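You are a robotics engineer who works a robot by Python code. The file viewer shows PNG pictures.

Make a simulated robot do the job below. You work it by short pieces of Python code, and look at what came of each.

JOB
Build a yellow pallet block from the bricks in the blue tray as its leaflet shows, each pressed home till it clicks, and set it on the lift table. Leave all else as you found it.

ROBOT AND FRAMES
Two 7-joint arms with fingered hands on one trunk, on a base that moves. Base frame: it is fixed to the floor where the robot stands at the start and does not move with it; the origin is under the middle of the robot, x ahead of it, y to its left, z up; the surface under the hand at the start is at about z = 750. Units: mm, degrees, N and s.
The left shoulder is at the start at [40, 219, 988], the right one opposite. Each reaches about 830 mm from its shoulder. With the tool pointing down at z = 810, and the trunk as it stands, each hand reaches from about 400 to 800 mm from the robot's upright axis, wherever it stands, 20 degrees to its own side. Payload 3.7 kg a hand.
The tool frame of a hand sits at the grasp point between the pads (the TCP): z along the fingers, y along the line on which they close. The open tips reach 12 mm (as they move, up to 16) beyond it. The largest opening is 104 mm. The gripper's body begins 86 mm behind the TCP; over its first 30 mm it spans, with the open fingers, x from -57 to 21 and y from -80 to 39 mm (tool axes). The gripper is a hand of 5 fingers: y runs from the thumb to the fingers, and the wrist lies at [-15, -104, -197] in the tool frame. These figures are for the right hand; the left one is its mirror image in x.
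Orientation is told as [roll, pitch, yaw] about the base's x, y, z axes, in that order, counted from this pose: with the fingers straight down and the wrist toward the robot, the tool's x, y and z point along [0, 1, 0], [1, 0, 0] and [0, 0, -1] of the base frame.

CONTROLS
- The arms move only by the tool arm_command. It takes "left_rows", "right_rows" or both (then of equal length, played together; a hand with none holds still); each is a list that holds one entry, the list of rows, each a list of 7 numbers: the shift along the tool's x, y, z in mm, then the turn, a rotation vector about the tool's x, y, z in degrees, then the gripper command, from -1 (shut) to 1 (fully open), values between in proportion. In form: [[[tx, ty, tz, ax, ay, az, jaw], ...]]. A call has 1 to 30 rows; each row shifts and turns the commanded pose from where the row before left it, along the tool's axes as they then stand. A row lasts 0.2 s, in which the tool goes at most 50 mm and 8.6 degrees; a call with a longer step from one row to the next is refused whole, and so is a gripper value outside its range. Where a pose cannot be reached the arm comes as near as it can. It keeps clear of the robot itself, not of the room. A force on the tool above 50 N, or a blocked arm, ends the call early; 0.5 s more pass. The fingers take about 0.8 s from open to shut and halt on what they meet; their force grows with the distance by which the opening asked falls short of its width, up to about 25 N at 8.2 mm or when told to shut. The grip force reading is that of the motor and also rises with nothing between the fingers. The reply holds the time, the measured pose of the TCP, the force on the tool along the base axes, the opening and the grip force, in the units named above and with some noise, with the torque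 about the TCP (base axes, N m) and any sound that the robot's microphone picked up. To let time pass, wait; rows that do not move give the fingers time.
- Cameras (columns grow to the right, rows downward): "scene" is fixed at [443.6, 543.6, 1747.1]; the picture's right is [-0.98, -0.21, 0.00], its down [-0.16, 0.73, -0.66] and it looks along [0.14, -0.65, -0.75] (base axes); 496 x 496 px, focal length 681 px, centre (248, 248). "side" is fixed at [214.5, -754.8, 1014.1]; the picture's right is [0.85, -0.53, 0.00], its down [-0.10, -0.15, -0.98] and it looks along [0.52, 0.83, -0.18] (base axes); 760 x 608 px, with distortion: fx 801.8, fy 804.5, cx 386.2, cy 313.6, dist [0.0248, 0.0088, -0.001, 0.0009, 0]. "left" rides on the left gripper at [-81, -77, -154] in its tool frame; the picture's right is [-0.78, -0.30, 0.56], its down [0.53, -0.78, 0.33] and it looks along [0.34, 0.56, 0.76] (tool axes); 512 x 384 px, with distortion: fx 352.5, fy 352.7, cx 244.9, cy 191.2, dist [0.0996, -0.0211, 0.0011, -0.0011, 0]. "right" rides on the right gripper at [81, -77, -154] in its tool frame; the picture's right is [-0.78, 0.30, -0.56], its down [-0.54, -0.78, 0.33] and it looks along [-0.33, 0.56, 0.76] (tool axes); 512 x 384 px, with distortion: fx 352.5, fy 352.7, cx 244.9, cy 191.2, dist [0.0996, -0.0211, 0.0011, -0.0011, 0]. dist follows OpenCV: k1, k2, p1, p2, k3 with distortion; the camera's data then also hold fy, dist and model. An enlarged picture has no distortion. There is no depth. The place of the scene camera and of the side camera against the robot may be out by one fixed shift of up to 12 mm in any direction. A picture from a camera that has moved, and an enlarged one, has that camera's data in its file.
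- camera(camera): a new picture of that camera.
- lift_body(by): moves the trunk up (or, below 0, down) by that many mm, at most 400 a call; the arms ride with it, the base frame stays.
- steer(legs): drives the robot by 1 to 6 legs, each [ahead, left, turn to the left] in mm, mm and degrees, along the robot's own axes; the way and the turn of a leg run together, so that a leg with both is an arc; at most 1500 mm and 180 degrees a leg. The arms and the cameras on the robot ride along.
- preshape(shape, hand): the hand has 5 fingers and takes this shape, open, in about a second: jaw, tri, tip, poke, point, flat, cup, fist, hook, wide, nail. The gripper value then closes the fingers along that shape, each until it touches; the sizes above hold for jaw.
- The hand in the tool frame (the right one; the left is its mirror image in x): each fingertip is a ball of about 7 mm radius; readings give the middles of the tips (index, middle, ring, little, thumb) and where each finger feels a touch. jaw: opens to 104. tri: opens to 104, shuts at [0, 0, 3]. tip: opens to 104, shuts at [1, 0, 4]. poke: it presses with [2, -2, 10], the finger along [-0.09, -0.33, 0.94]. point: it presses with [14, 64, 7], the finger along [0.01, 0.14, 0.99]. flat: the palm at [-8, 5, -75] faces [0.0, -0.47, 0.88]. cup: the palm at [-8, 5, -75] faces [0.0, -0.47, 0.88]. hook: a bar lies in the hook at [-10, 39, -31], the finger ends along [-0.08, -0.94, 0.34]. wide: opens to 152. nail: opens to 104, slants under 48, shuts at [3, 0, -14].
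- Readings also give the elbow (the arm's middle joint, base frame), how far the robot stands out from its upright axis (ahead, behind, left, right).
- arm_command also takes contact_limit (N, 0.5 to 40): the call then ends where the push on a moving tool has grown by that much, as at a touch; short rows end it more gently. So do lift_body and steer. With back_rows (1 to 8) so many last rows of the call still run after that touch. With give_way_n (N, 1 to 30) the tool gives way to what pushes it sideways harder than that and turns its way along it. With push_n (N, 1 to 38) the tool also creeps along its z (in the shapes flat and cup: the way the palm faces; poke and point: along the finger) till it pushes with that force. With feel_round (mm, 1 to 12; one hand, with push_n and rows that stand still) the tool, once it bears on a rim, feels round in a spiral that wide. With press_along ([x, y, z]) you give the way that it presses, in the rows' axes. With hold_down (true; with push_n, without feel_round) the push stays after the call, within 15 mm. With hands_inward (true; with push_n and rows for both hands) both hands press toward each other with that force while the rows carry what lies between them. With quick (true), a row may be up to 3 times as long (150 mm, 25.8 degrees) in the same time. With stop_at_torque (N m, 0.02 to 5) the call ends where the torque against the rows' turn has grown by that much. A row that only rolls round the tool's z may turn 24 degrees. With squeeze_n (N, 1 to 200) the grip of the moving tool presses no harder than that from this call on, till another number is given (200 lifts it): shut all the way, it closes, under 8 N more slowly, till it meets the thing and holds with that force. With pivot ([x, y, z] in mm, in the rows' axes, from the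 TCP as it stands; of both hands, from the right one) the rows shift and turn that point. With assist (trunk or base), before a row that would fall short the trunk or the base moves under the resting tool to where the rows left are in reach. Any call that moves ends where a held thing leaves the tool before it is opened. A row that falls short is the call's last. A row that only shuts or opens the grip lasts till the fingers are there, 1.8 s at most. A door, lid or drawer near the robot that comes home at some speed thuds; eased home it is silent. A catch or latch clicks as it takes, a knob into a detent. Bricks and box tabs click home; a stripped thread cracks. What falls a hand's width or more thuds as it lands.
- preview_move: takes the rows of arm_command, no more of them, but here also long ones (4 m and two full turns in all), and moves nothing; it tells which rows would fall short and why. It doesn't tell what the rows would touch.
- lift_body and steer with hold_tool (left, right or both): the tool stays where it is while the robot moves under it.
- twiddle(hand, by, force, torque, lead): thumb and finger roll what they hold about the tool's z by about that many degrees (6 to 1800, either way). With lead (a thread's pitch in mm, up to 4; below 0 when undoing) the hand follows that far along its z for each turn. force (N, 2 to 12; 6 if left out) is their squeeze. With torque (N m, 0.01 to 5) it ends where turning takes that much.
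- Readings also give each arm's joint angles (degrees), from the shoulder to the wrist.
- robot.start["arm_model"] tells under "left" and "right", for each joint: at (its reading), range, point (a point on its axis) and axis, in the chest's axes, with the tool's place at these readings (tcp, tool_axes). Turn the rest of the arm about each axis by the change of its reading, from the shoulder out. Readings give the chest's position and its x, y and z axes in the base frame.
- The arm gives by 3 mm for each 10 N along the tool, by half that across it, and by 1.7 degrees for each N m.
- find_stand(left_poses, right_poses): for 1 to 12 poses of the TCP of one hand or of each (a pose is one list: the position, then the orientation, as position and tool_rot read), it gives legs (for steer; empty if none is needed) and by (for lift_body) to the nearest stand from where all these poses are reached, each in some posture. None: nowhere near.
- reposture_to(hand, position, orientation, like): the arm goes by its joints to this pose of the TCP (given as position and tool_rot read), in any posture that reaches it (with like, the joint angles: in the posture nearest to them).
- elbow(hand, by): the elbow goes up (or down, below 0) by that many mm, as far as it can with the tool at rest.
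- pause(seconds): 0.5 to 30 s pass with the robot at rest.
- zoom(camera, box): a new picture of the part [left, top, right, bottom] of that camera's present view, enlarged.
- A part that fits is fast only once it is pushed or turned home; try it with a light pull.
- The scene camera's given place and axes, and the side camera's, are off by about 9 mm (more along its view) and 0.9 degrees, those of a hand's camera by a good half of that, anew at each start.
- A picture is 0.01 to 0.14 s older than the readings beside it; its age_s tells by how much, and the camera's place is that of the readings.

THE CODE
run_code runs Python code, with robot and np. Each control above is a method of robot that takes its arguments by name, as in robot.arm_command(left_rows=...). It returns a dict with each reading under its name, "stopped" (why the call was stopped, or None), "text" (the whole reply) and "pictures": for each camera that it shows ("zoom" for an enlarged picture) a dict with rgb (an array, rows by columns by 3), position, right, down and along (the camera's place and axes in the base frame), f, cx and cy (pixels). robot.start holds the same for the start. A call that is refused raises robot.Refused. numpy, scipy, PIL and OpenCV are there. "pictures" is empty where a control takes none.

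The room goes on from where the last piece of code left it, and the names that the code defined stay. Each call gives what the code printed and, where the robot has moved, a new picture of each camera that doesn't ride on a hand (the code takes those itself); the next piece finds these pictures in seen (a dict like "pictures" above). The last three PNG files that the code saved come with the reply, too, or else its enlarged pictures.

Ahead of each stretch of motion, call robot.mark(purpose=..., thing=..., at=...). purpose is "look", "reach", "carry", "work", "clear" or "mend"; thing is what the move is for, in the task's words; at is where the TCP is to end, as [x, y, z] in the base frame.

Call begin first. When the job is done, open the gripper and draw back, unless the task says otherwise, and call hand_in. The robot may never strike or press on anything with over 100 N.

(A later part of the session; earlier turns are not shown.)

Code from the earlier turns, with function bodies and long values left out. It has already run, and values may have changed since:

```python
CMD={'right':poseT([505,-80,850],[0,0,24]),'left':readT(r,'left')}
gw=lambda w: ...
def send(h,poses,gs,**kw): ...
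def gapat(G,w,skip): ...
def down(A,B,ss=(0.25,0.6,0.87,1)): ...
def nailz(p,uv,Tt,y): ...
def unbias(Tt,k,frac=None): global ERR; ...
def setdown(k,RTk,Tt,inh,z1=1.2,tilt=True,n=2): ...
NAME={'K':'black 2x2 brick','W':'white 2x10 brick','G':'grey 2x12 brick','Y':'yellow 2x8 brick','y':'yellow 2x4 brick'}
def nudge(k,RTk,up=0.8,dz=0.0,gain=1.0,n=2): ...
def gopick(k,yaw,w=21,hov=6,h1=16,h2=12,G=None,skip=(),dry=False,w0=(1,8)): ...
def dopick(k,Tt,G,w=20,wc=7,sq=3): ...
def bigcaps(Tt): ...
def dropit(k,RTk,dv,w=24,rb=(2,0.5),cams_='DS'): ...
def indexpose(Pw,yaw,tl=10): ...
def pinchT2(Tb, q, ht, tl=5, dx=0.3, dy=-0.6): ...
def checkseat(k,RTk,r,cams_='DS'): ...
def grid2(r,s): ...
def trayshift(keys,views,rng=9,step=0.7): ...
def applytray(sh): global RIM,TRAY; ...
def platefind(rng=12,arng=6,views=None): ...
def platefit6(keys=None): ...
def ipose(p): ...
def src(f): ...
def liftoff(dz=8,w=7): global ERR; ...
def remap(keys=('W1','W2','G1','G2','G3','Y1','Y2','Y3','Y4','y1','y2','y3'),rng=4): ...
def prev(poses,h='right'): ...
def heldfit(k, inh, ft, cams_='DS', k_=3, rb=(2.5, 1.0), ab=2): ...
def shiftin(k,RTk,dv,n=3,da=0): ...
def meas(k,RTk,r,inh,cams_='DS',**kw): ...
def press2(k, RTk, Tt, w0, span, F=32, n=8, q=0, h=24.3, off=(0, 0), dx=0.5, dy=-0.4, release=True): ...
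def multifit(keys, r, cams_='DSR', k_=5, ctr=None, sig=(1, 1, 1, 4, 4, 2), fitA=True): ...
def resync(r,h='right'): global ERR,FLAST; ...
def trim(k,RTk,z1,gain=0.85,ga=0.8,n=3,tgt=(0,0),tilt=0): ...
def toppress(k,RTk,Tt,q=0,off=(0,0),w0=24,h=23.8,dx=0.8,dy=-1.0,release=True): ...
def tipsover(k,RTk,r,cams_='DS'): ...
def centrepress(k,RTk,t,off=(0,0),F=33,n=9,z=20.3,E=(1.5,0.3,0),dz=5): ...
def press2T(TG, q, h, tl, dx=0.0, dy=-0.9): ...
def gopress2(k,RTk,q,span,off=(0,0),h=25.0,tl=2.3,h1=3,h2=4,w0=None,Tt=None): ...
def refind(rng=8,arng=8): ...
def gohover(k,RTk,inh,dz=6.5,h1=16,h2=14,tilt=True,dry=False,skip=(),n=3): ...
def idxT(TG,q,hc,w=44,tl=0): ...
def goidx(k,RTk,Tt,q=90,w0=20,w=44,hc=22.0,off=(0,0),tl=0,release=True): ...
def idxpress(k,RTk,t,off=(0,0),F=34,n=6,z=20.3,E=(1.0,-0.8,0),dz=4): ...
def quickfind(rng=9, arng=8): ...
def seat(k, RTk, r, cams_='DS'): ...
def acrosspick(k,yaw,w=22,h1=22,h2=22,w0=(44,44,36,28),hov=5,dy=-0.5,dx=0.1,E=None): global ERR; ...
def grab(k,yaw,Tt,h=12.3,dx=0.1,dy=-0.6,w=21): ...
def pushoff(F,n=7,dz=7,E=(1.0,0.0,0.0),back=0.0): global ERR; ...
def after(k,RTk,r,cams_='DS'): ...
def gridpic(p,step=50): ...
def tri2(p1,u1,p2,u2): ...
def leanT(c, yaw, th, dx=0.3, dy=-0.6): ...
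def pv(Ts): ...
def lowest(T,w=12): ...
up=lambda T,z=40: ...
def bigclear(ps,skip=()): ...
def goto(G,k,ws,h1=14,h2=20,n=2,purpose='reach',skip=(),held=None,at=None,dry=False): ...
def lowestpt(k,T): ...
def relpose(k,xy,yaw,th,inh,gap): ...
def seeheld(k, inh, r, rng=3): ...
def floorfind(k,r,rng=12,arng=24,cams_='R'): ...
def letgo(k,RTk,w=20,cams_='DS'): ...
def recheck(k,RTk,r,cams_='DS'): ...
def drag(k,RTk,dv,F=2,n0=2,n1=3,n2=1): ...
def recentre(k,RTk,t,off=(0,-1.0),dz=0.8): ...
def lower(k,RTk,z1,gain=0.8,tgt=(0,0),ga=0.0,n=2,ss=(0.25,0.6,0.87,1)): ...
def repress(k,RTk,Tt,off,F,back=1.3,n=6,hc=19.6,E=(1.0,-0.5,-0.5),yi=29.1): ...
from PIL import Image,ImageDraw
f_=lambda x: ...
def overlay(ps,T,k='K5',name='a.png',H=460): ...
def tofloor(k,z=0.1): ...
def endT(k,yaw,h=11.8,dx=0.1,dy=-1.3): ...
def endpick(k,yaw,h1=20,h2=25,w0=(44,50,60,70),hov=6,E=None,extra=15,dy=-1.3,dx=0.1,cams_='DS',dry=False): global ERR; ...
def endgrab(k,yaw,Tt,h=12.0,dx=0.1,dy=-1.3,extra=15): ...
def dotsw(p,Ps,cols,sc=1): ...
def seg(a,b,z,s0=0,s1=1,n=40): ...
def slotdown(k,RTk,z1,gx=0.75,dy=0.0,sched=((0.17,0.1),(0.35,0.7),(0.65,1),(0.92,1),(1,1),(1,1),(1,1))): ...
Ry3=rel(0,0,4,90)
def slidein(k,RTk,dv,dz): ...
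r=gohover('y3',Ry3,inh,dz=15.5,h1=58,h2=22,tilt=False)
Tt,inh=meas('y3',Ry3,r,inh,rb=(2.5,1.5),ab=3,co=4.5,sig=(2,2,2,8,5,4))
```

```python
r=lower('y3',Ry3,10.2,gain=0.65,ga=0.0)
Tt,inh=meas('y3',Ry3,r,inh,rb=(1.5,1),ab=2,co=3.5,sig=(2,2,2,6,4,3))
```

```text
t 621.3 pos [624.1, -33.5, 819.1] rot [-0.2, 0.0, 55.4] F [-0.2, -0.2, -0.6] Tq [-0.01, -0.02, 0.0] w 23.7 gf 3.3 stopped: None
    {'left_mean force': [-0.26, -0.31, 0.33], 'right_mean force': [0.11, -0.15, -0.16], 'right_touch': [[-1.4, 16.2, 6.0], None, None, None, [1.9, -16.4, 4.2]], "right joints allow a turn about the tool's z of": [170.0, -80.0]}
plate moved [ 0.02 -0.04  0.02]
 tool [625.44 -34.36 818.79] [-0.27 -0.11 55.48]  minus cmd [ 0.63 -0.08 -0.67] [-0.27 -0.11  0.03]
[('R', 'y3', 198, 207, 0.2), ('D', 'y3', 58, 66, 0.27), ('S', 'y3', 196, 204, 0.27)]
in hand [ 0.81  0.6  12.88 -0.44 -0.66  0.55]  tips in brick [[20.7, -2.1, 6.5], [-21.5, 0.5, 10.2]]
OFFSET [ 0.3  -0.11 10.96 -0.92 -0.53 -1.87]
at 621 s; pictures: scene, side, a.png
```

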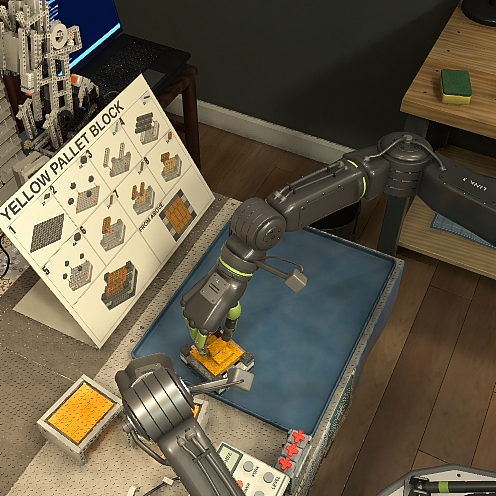

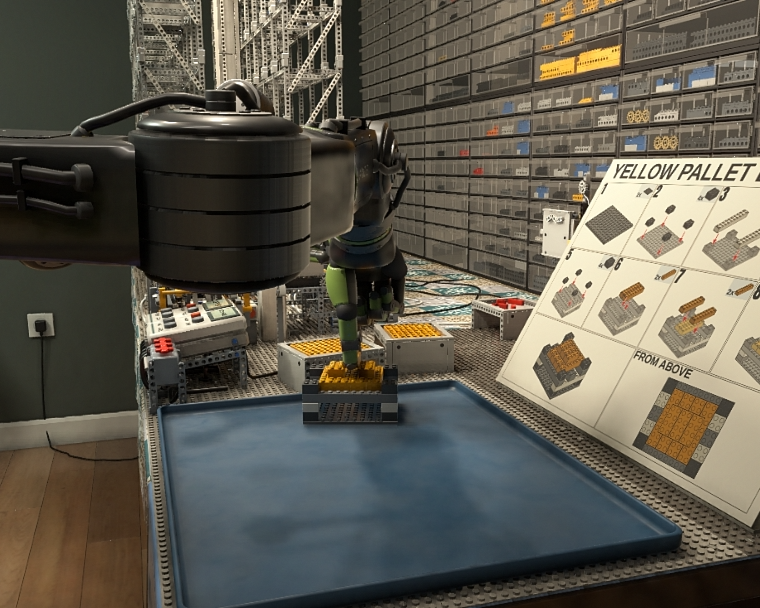

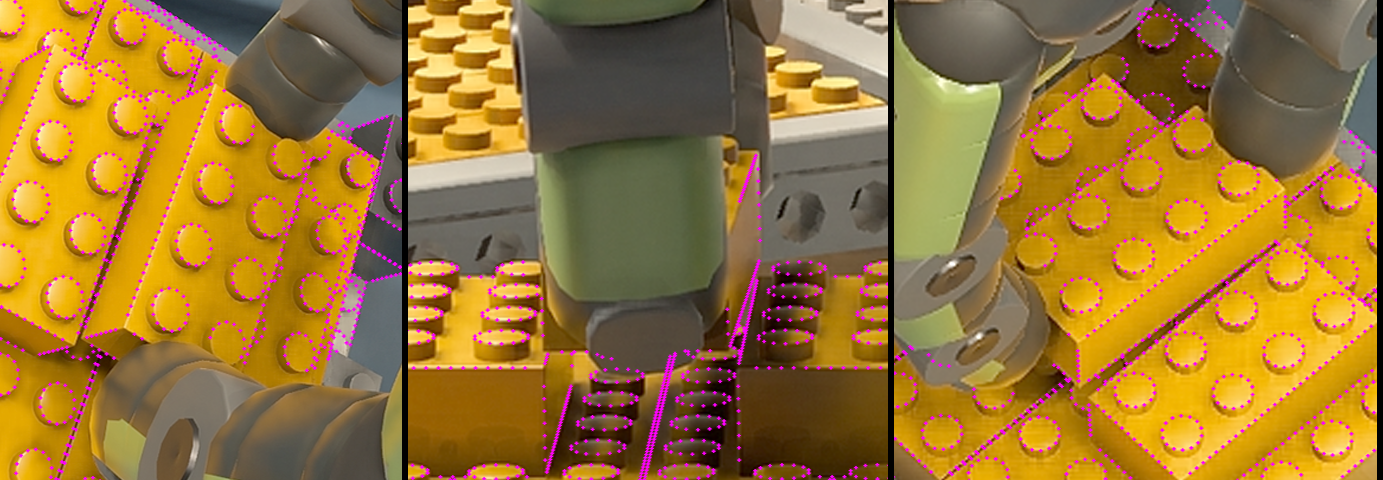

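```python
r=trim('y3',Ry3,9.7,gain=0.3,ga=0.85)
Tt,inh=meas('y3',Ry3,r,inh,rb=(1.5,1),ab=2,co=3.5,sig=(2,2,2,6,4,3))
```

```text
t 622.2 pos [623.7, -35.0, 816.2] rot [-0.2, 0.0, 57.1] F [-1.2, 0.4, 0.1] Tq [-0.03, 0.01, 0.03] w 23.7 gf 3.1 stopped: None
    {'left_mean force': [0.04, -0.13, -0.3], 'right_mean force': [-0.1, 0.0, 0.19], 'right_touch': [[-1.1, 15.8, 4.9], None, None, None, [1.5, -16.0, 4.0]], "right joints allow a turn about the tool's z of": [170.0, -80.0]}
plate moved [ 0.01 -0.   -0.01]
 tool [625.1  -35.33 816.3 ] [-0.21 -0.09 56.99]  minus cmd [ 0.34 -1.   -1.9 ] [-0.21 -0.09 -0.06]
[('R', 'y3', 199, 204, 0.29), ('D', 'y3', 39, 44, 0.29), ('S', 'y3', 182, 198, 0.34)]
in hand [ 0.96  0.59 12.89 -0.35  0.01  0.62]  tips in brick [[20.7, -2.1, 6.6], [-21.5, 0.4, 10.2]]
OFFSET [-0.73 -0.18  8.45 -0.18 -0.44 -0.42]
at 622 s; pictures: scene, side, a.png
```

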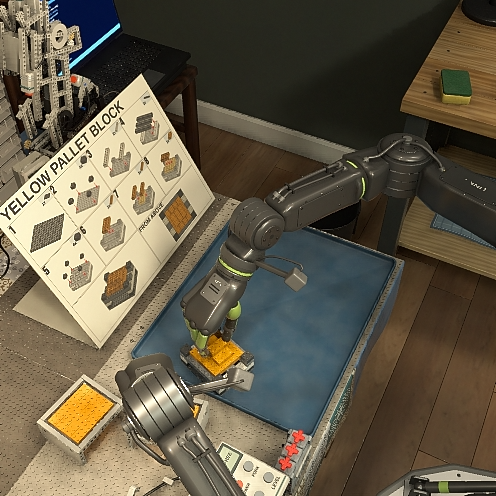

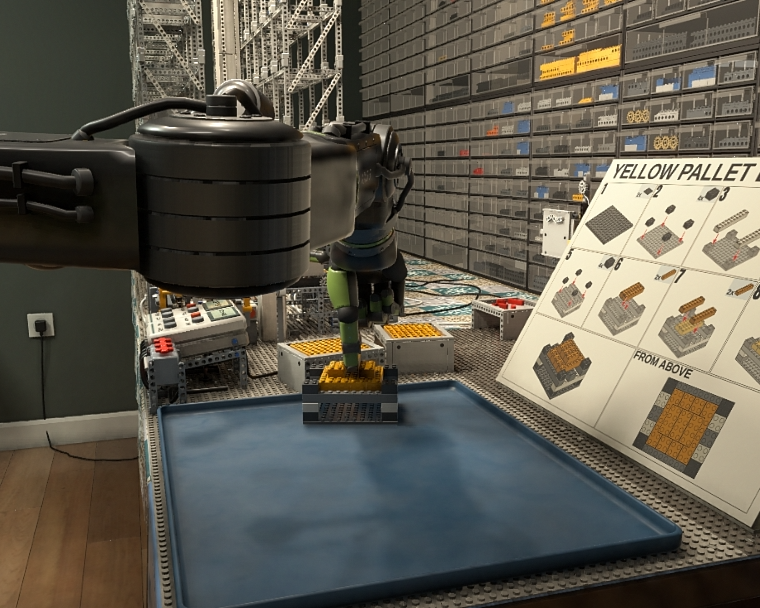

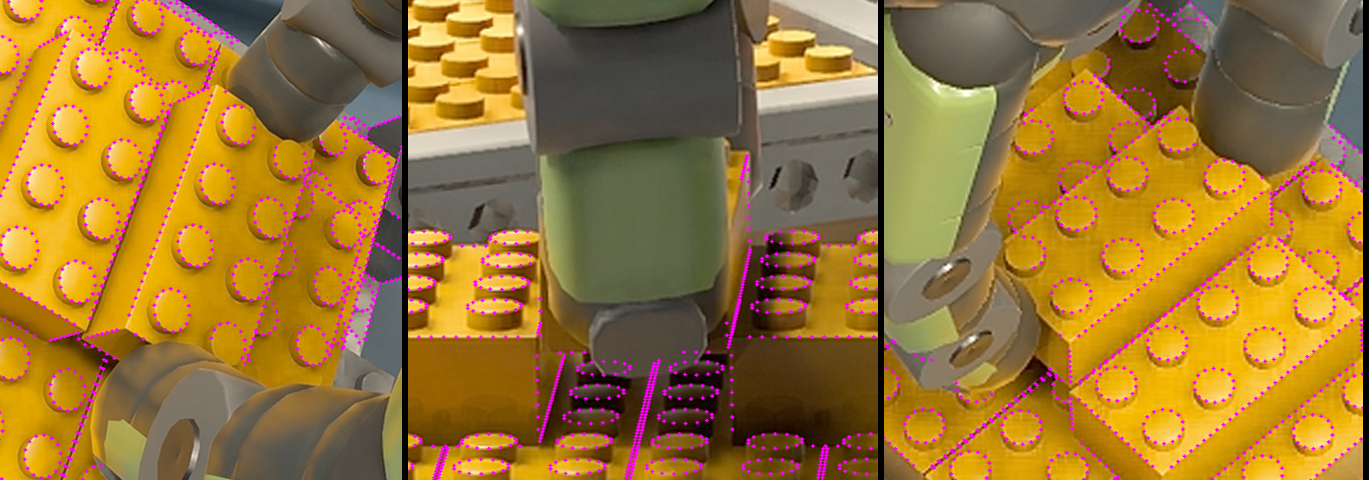

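```python
r=slotdown('y3',Ry3,1.9,gx=0.45,dy=0.1)
Tt,inh=meas('y3',Ry3,r,inh,rb=(1.5,2),ab=1,co=3.5,sig=(2,2,3,8,4,3))
```

```text
t 623.7 pos [624.0, -33.8, 809.6] rot [-0.2, 0.0, 56.8] F [0.2, 0.9, -0.9] Tq [0.02, -0.04, 0.03] w 23.5 gf 2.2 stopped: None
    {'left_mean force': [-0.12, -0.03, 0.22], 'right_mean force': [-0.05, 0.39, 0.21], 'right_touch': [[-1.1, 16.4, 4.8], None, None, None, [0.8, -16.3, 4.1]], "right joints allow a turn about the tool's z of": [170.0, -80.0]}
plate moved [-0.04  0.01 -0.02]
 tool [625.51 -34.31 809.68] [-0.21 -0.1  56.95]  minus cmd [ 0.66 -0.31 -1.98] [-0.21 -0.1  -0.09]
[('R', 'y3', 162, 167, 0.18), ('D', 'y3', 23, 28, 0.39), ('S', 'y3', 150, 168, 0.22)]
in hand [ 0.85  0.58 12.86 -0.2  -0.46  0.85]  tips in brick [[20.7, -2.0, 6.6], [-21.6, 0.3, 10.1]]
OFFSET [ 0.32 -0.1   1.81 -0.66 -0.3  -0.66]
at 624 s; pictures: scene, side, a.png
```

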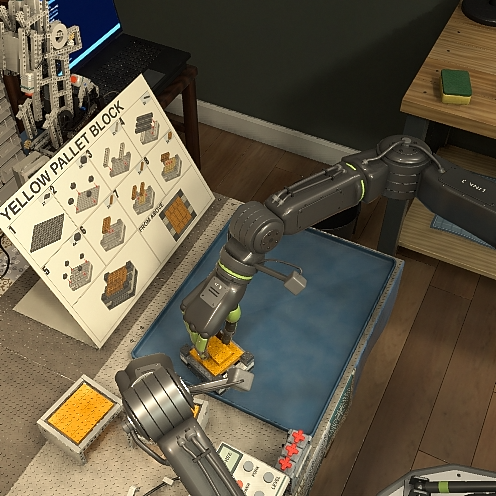

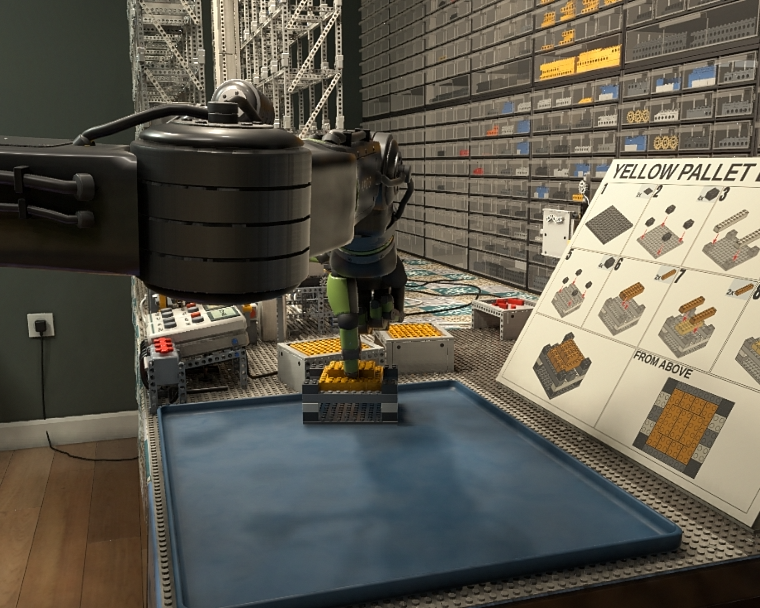

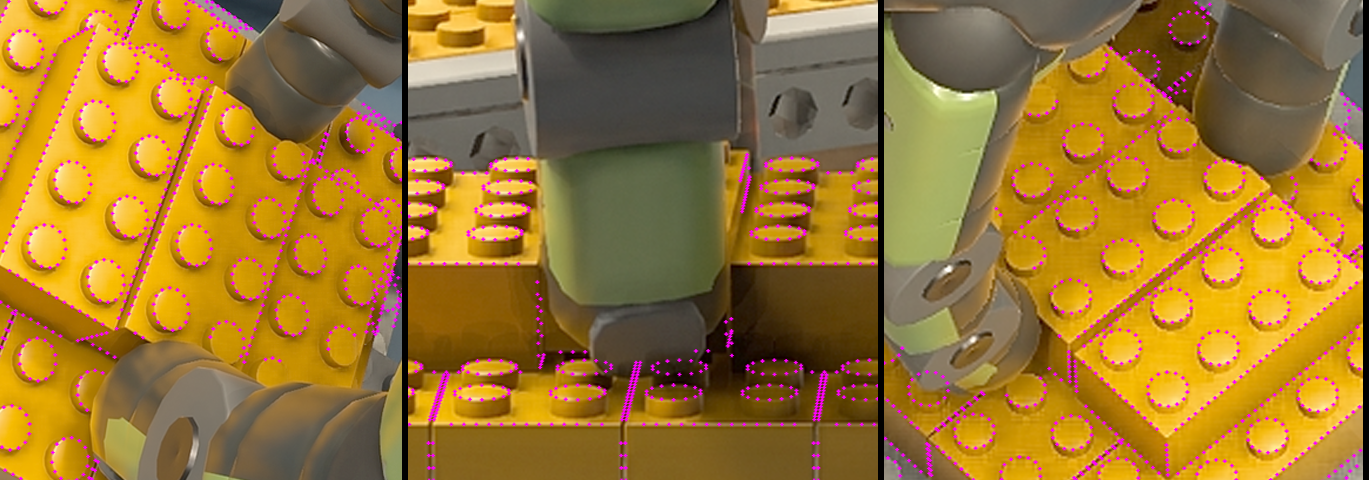

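```python
r=slidein('y3',Ry3,(-0.35,0.1),-0.8)
Tt,inh=meas('y3',Ry3,r,inh,rb=(1.5,1),ab=1,co=3,sig=(2,2,2,6,4,3))
```

```text
t 624.8 pos [624.6, -33.6, 808.5] rot [-0.2, 0.0, 56.8] F [-0.2, -0.3, 1.0] Tq [-0.04, 0.0, 0.0] w 23.3 gf 3.1 stopped: None
    {'left_mean force': [-0.03, -0.17, 0.09], 'right_mean force': [-0.2, -0.56, 0.91], 'right_touch': [[-1.4, 16.2, 5.3], None, None, None, [0.5, -15.6, 2.9]], "right joints allow a turn about the tool's z of": [170.0, -80.0]}
plate moved [ 0.1   0.17 -0.01]
 tool [625.28 -34.13 808.81] [-0.23 -0.07 56.93]  minus cmd [ 0.7   0.1  -2.05] [-0.23 -0.07 -0.11]
[('R', 'y3', 171, 178, 0.19), ('D', 'y3', 21, 22, 0.62), ('S', 'y3', 154, 176, 0.21)]
in hand [ 0.56  0.34 12.52  0.5   0.42  0.33]  tips in brick [[20.8, -1.8, 6.5], [-22.4, -0.3, 9.3]]
OFFSET [-0.08 -0.02  1.32  0.21  0.43 -0.16]
at 625 s; pictures: scene, side, a.png
```

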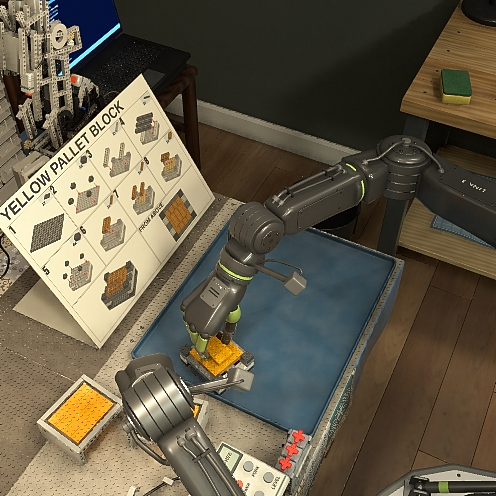

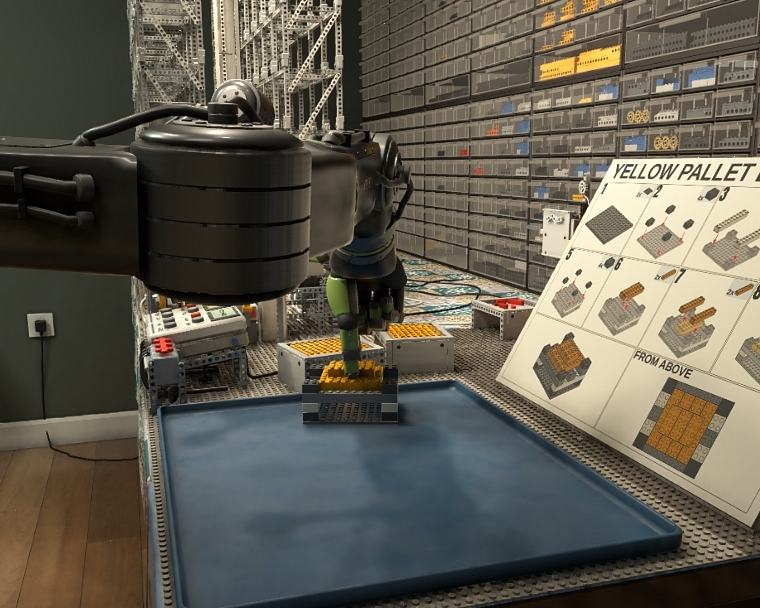

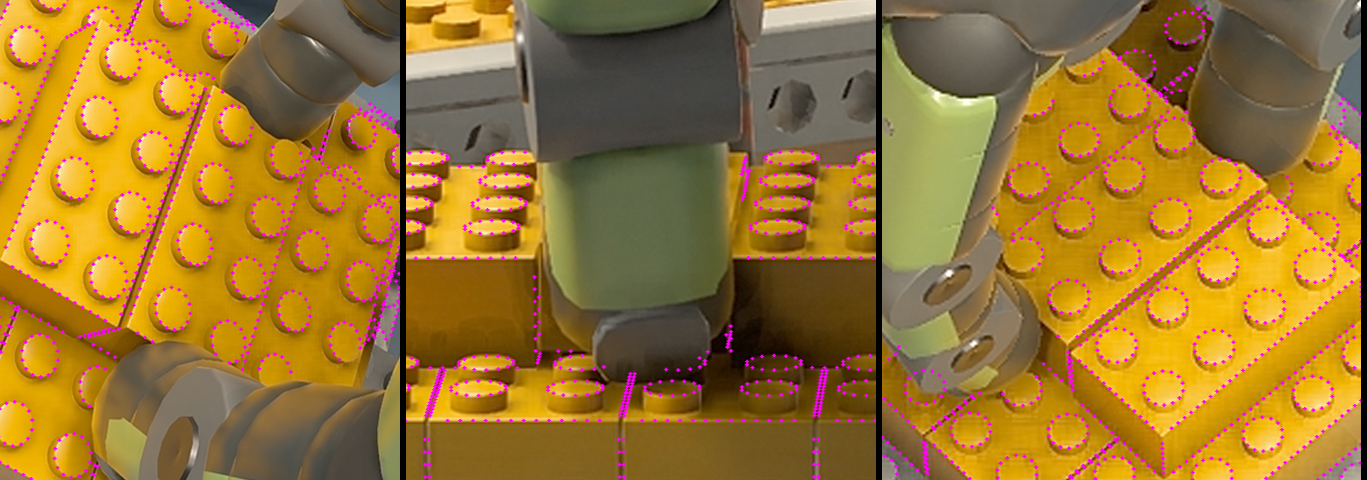

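```python
A=CMD['right'];robot.mark(purpose='clear',thing=NAME['y'],at=A[:3,3].tolist())
r=send('right',[A],gw(34));print(r['right_fingertips'])
assert not any(x is not None and abs(x[1])<19 for x in (r.get('right_touch') or []))
r=goidx('y3',Ry3,Tt,q=0,w0=40,off=(-1.0,-2.0),hc=22.5,release=False)
Tt,t=recheck('y3',Ry3,r)
```

```text
t 625.9 pos [624.4, -33.9, 808.6] rot [-0.2, 0.0, 56.8] F [-0.4, -0.7, 0.3] Tq [-0.01, 0.03, -0.02] w 35.6 gf 0.1 stopped: None
    {'left_mean force': [0.29, 0.1, 0.02], 'right_mean force': [-0.16, -0.11, 0.63], 'right_touch': [[-1.2, 29.5, 12.2], None, None, None, None], "right joints allow a turn about the tool's z of": [170.0, -80.0]}
[[-0.9, 25.6, 3.8], [-8.4, -4.2, -53.7], [-25.1, -6.2, -60.0], [-36.6, -7.4, -66.1], [-0.2, -26.6, 3.8]]
t 627.5 pos [607.6, -58.2, 821.9] rot [0.2, 0.3, 56.9] F [-0.4, 0.1, 0.5] Tq [-0.01, -0.01, -0.03] w 41.2 gf 0.0 stopped: None
    {"right joints allow a turn about the tool's z of": [190.0, -90.0]}
[[-0.6, 29.4, 4.1], [-9.6, -4.3, -46.2], [-25.0, -7.0, -56.5], [-35.7, -7.9, -61.7], [0.0, -28.8, 2.5]]
plate moved [-0.05  0.04 -0.01]
 tool [609.66 -58.35 821.74] [ 0.1   0.19 56.93]  minus cmd [ 0.17  1.58 -1.69] [-0.11  0.12  0.06]
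[('R', 'y3', 161, 168, 0.22), ('D', 'y3', 60, 63, 0.39), ('S', 'y3', 148, 178, 0.26)]
in hand [ 0.53 29.45 25.4  -0.38  0.05 -0.04]  tips in brick [[0.1, -1.1, 21.3], [-58.1, -0.5, 23.3]]
BRICK [ 0.1  -0.11  1.23  0.15 -0.17  0.22] TIPS [[0.1, -1.3, 22.5], [-58.1, -0.9, 24.3]]
at 627 s; pictures: scene, side, a.png
```

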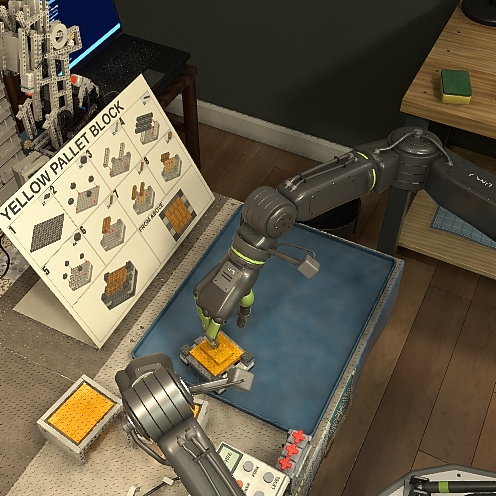

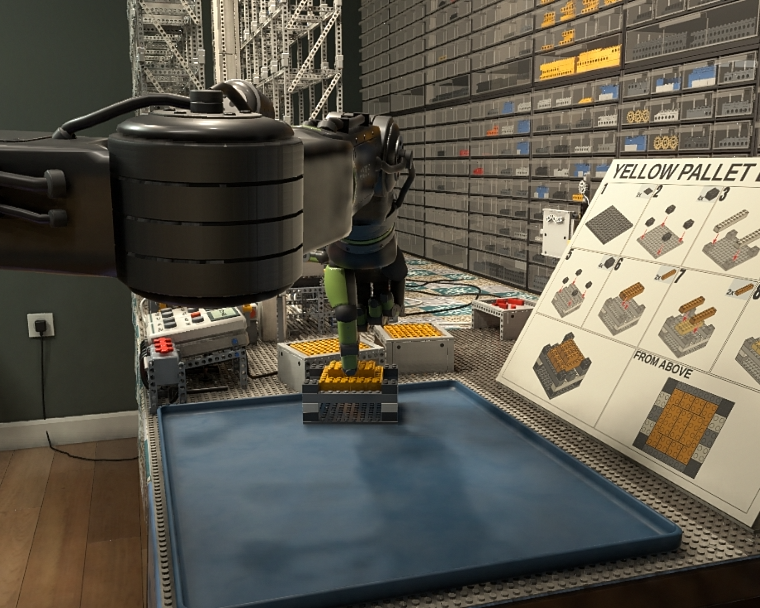

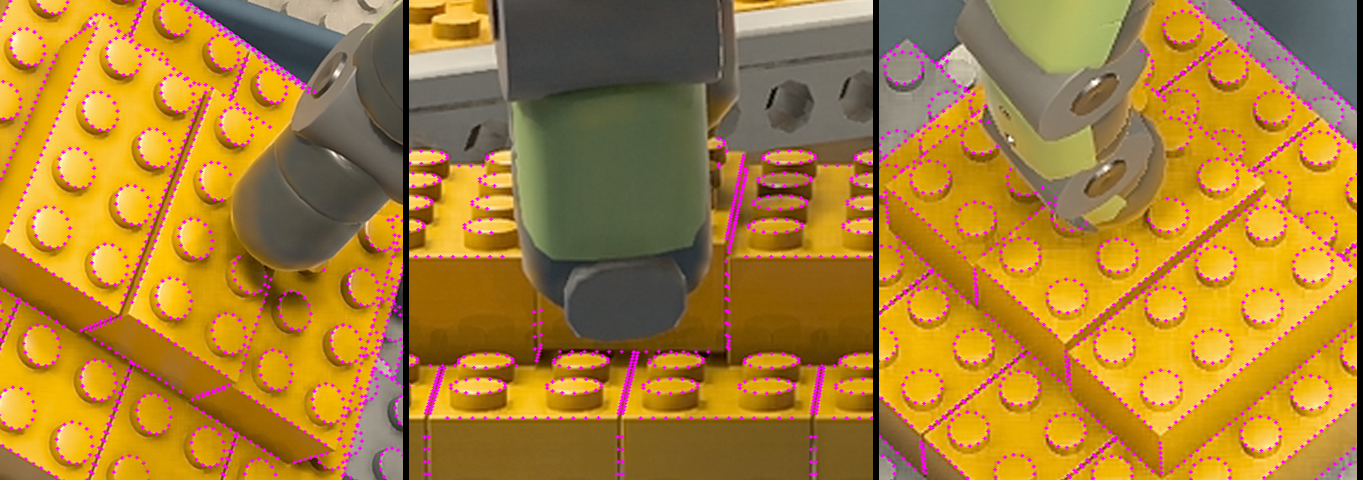

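```python
robot.mark(purpose='work',thing=NAME['y'],at=(CMD['right'][:3,3]-[0,0,4]).tolist())
r=pushoff(37,n=7,E=(1.0,-0.5,-0.5),dz=8,back=3.3)
Tt=after('y3',Ry3,r)
```

```text
t 629.2 pos [608.9, -57.1, 815.2] rot [-0.6, -3.0, 56.8] F [-0.8, -1.8, 33.9] Tq [0.85, -0.5, -0.02] w 42.7 gf 0.1 stopped: None
    {'left_mean force': [0.0, 0.11, 0.3], 'right_mean force': [-0.34, -0.9, 30.49], 'right_touch': [[2.4, 29.2, 11.3], None, None, None, None], "right joints allow a turn about the tool's z of": [190.0, -90.0], 'heard': 'click'}
[[-0.5, 27.0, 2.2], [-9.6, -4.3, -46.2], [-25.0, -7.0, -56.5], [-35.7, -7.9, -61.7], [0.0, -28.8, 2.5]]
t 630.3 pos [606.5, -60.4, 823.9] rot [0.1, 0.3, 56.9] F [-0.2, 0.2, 0.3] Tq [0.01, 0.01, 0.04] w 41.8 gf 0.2 stopped: None
    {"right joints allow a turn about the tool's z of": [190.0, -90.0]}
[(3123, 0.0, [0.0, 0.0]), (2404, 1.4, [0.0, 0.0]), (2195, -1.3, [1.0, 0.0])]
[('R', 'A', 2893, 3208, 0.32), ('D', 'A', 3544, 3745, 0.41), ('S', 'A', 2789, 3590, 0.3)]
plate moved [0.19 0.2  0.21]
 tool [606.92 -61.18 823.6 ] [ 0.18  0.13 57.02]  minus cmd [ 0.42 -0.78 -0.3 ] [-0.03  0.06  0.15]
[(151, (0, 0, 0)), (121, (0.7, 0, 2.5)), (116, (0.7, 0, -2.5)), (106, (0.7, -5, 0)), (94, (1.45, 0, 0)), (85, (0.7, 5, 0))]
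[('R', 'y3', 155, 161, 0.18), ('D', 'y3', 72, 76, 0.64), ('S', 'y3', 156, 177, 0.51)]
PLATE [625.59 -33.69 -33.  ] SEAT [ 0.01 -0.04 -0.03  0.35 -0.2   0.39]
y3 flush
at 630 s; pictures: scene, side, a.png
```

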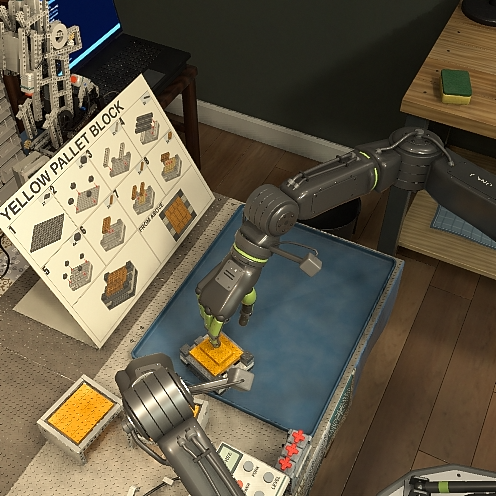

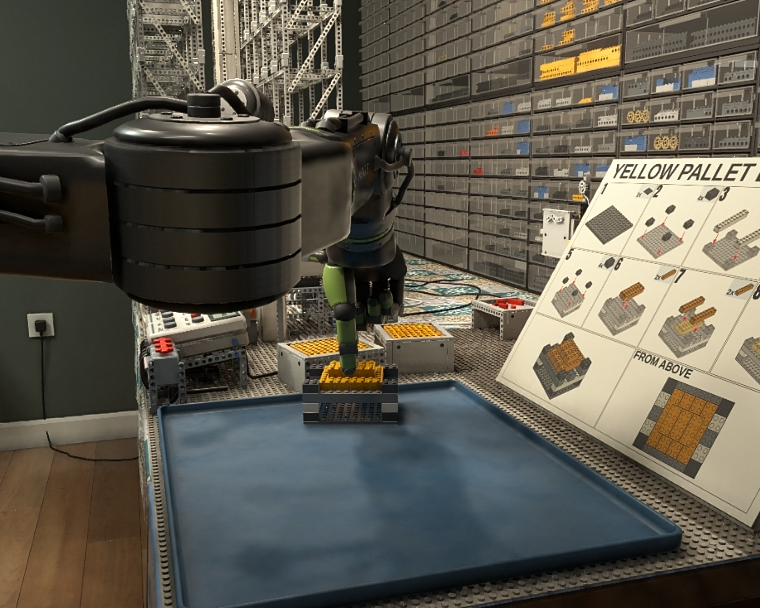

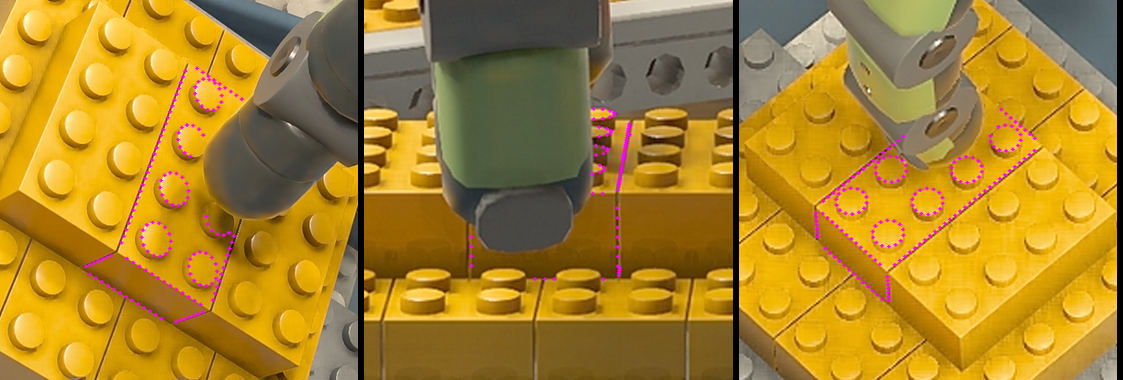

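```python
pl=robot.camera(camera='left')['pictures']['left']
Image.fromarray(pl['rgb'].astype(np.uint8)).resize((1024,768),Image.BICUBIC).save('a.png')
st=robot.start['pictures'];print(st.keys())
Image.fromarray(st['scene']['rgb'].astype(np.uint8)).resize((992,992),Image.BICUBIC).save('b.png')
Image.fromarray(st['side']['rgb'].astype(np.uint8)).resize((1520,1216),Image.BICUBIC).save('c.png')
```

```text
dict_keys(['scene', 'right', 'left', 'side'])
at 630 s; pictures: a.png, b.png, c.png
```

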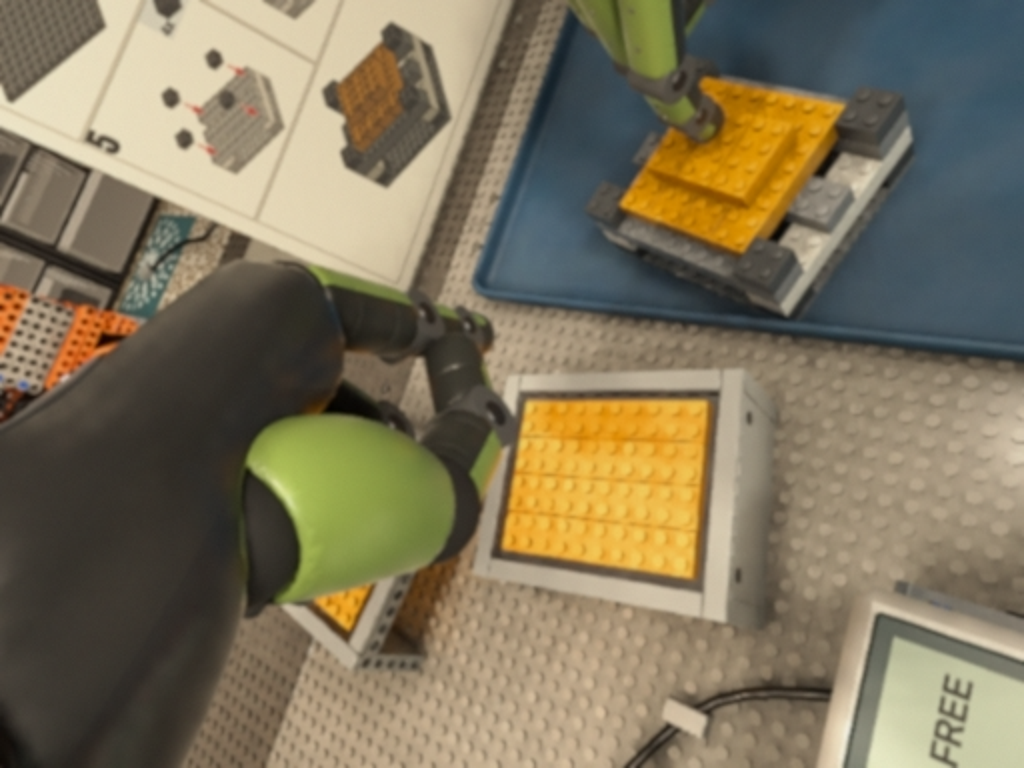

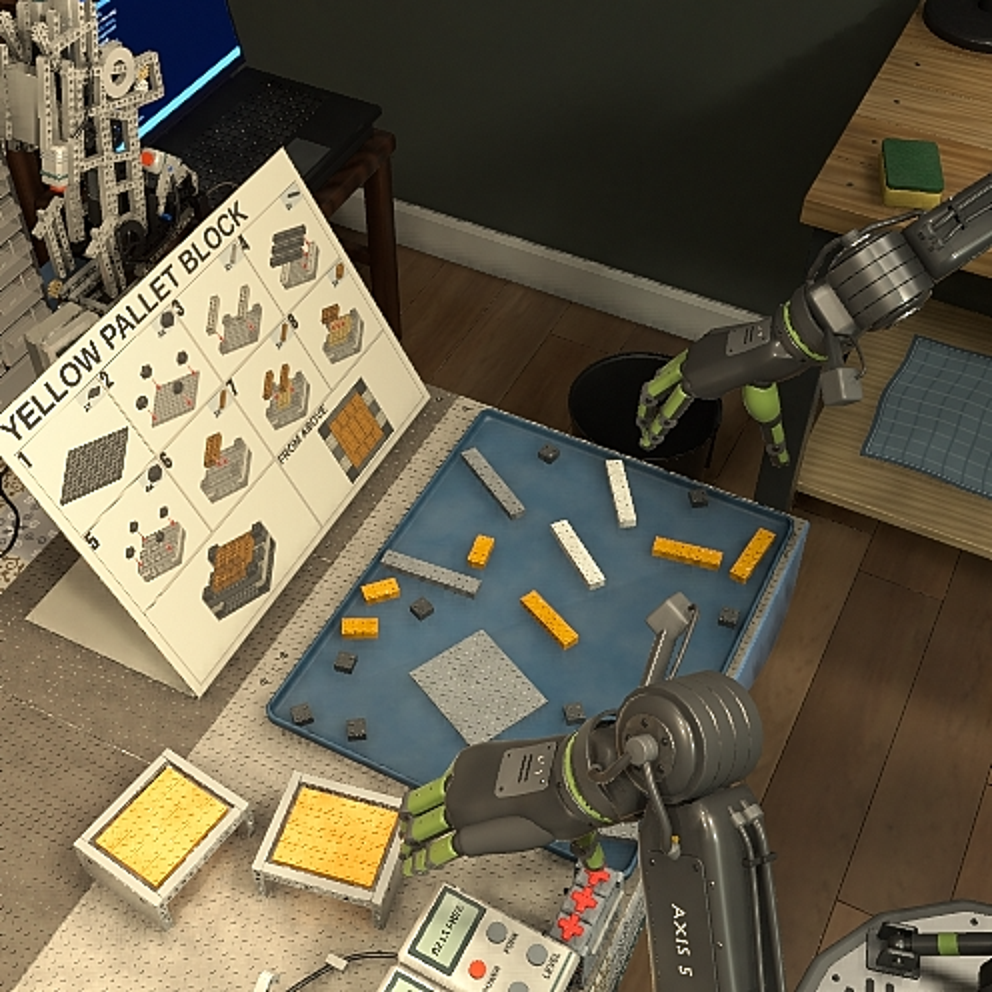

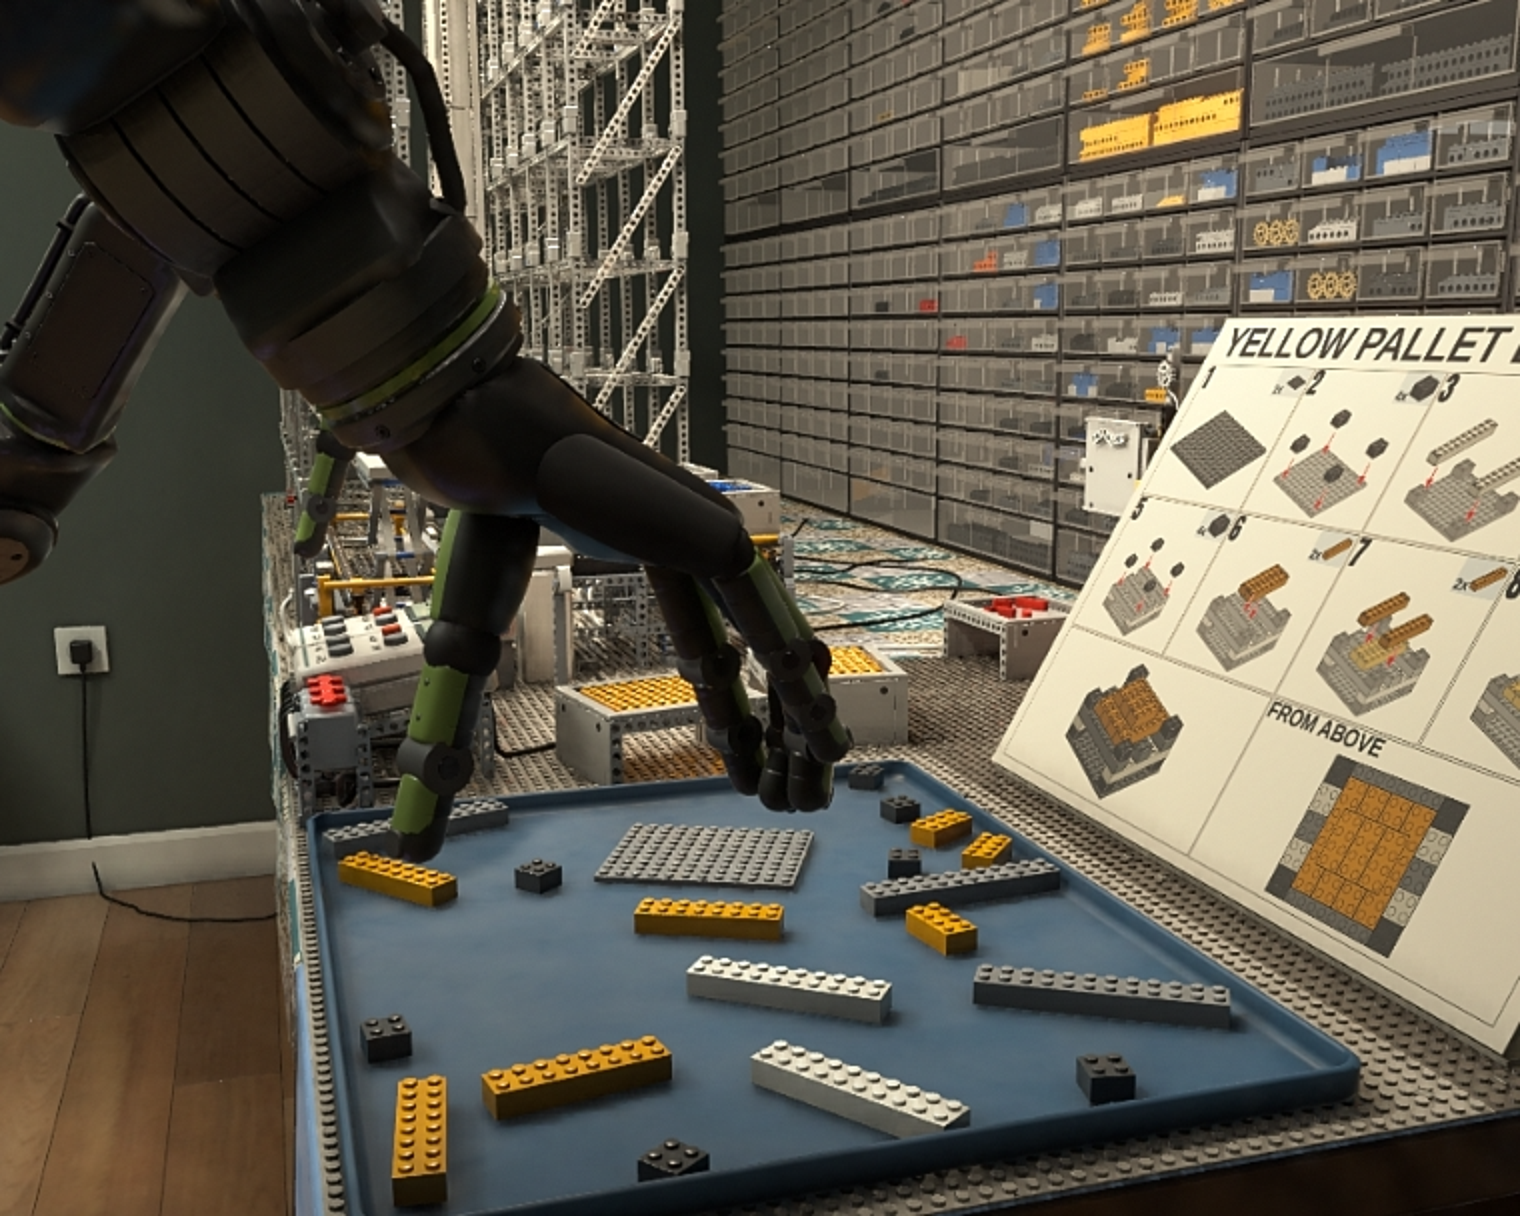

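```python
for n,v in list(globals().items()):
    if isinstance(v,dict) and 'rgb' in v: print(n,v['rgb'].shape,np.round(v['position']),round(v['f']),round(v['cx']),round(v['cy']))
import glob,os
fs=sorted(glob.glob('*.png'),key=os.path.getmtime);print(len(fs),os.getcwd());print([f for f in fs if 'zoom' not in f][:60]);print([f for f in fs if 'zoom' not in f][-20:])
Image.fromarray(st['left']['rgb'].astype(np.uint8)).resize((1024,768),Image.BICUBIC).save('a.png')
```

```text
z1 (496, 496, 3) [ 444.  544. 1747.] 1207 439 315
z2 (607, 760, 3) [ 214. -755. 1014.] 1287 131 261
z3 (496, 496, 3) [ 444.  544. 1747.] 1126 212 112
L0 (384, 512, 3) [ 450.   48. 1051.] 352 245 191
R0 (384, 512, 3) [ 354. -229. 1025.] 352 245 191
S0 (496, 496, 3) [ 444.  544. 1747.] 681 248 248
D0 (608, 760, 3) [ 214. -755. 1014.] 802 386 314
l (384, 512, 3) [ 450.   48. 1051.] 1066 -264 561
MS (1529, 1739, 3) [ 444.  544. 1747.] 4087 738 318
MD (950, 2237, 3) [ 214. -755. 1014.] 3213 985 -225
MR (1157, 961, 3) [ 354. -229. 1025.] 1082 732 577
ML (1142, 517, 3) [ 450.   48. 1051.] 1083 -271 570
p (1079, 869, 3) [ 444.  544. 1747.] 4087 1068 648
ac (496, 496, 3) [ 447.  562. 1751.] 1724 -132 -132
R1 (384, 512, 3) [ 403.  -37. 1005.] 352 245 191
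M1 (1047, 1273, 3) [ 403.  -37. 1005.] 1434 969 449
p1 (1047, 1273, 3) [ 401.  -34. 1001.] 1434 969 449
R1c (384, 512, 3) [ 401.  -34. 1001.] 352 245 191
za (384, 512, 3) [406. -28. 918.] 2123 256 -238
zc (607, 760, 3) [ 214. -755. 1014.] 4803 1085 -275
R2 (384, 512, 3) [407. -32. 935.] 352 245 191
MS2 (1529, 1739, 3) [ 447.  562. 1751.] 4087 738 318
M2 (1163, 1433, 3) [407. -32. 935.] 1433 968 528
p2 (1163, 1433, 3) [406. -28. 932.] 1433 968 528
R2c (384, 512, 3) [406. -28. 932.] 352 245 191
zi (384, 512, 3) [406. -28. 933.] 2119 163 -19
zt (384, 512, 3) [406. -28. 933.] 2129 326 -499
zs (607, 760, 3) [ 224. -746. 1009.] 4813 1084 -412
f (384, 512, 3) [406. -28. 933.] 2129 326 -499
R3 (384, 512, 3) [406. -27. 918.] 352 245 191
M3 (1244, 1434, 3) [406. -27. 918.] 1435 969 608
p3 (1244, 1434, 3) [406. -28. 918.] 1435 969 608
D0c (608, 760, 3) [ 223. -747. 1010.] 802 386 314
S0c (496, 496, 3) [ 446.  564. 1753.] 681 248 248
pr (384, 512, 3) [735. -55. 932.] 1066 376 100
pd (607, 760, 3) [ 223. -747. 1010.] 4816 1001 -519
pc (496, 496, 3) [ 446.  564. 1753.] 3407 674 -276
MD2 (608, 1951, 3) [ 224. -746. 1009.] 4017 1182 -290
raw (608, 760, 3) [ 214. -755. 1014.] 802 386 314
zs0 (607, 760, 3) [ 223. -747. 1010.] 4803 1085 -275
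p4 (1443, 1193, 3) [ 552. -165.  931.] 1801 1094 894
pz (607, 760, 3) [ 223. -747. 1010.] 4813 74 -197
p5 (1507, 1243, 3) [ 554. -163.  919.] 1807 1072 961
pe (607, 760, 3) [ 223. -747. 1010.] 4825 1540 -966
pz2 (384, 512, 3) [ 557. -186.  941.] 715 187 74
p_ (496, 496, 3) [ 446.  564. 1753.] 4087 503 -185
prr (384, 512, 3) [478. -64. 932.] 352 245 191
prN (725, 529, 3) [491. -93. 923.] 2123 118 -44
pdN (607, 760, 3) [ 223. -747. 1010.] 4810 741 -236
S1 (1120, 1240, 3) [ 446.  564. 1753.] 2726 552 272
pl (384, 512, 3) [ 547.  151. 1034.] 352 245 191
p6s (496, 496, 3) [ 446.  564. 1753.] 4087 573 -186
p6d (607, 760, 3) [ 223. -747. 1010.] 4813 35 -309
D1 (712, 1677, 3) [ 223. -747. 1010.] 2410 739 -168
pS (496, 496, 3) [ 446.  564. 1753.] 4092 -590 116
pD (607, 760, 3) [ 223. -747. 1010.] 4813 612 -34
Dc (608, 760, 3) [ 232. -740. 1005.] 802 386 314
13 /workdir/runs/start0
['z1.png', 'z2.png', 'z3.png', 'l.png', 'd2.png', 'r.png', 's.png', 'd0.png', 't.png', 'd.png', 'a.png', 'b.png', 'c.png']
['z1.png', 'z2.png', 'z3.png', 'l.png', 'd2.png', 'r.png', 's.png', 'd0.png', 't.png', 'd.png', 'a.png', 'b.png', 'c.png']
at 630 s; pictures: a.png
```

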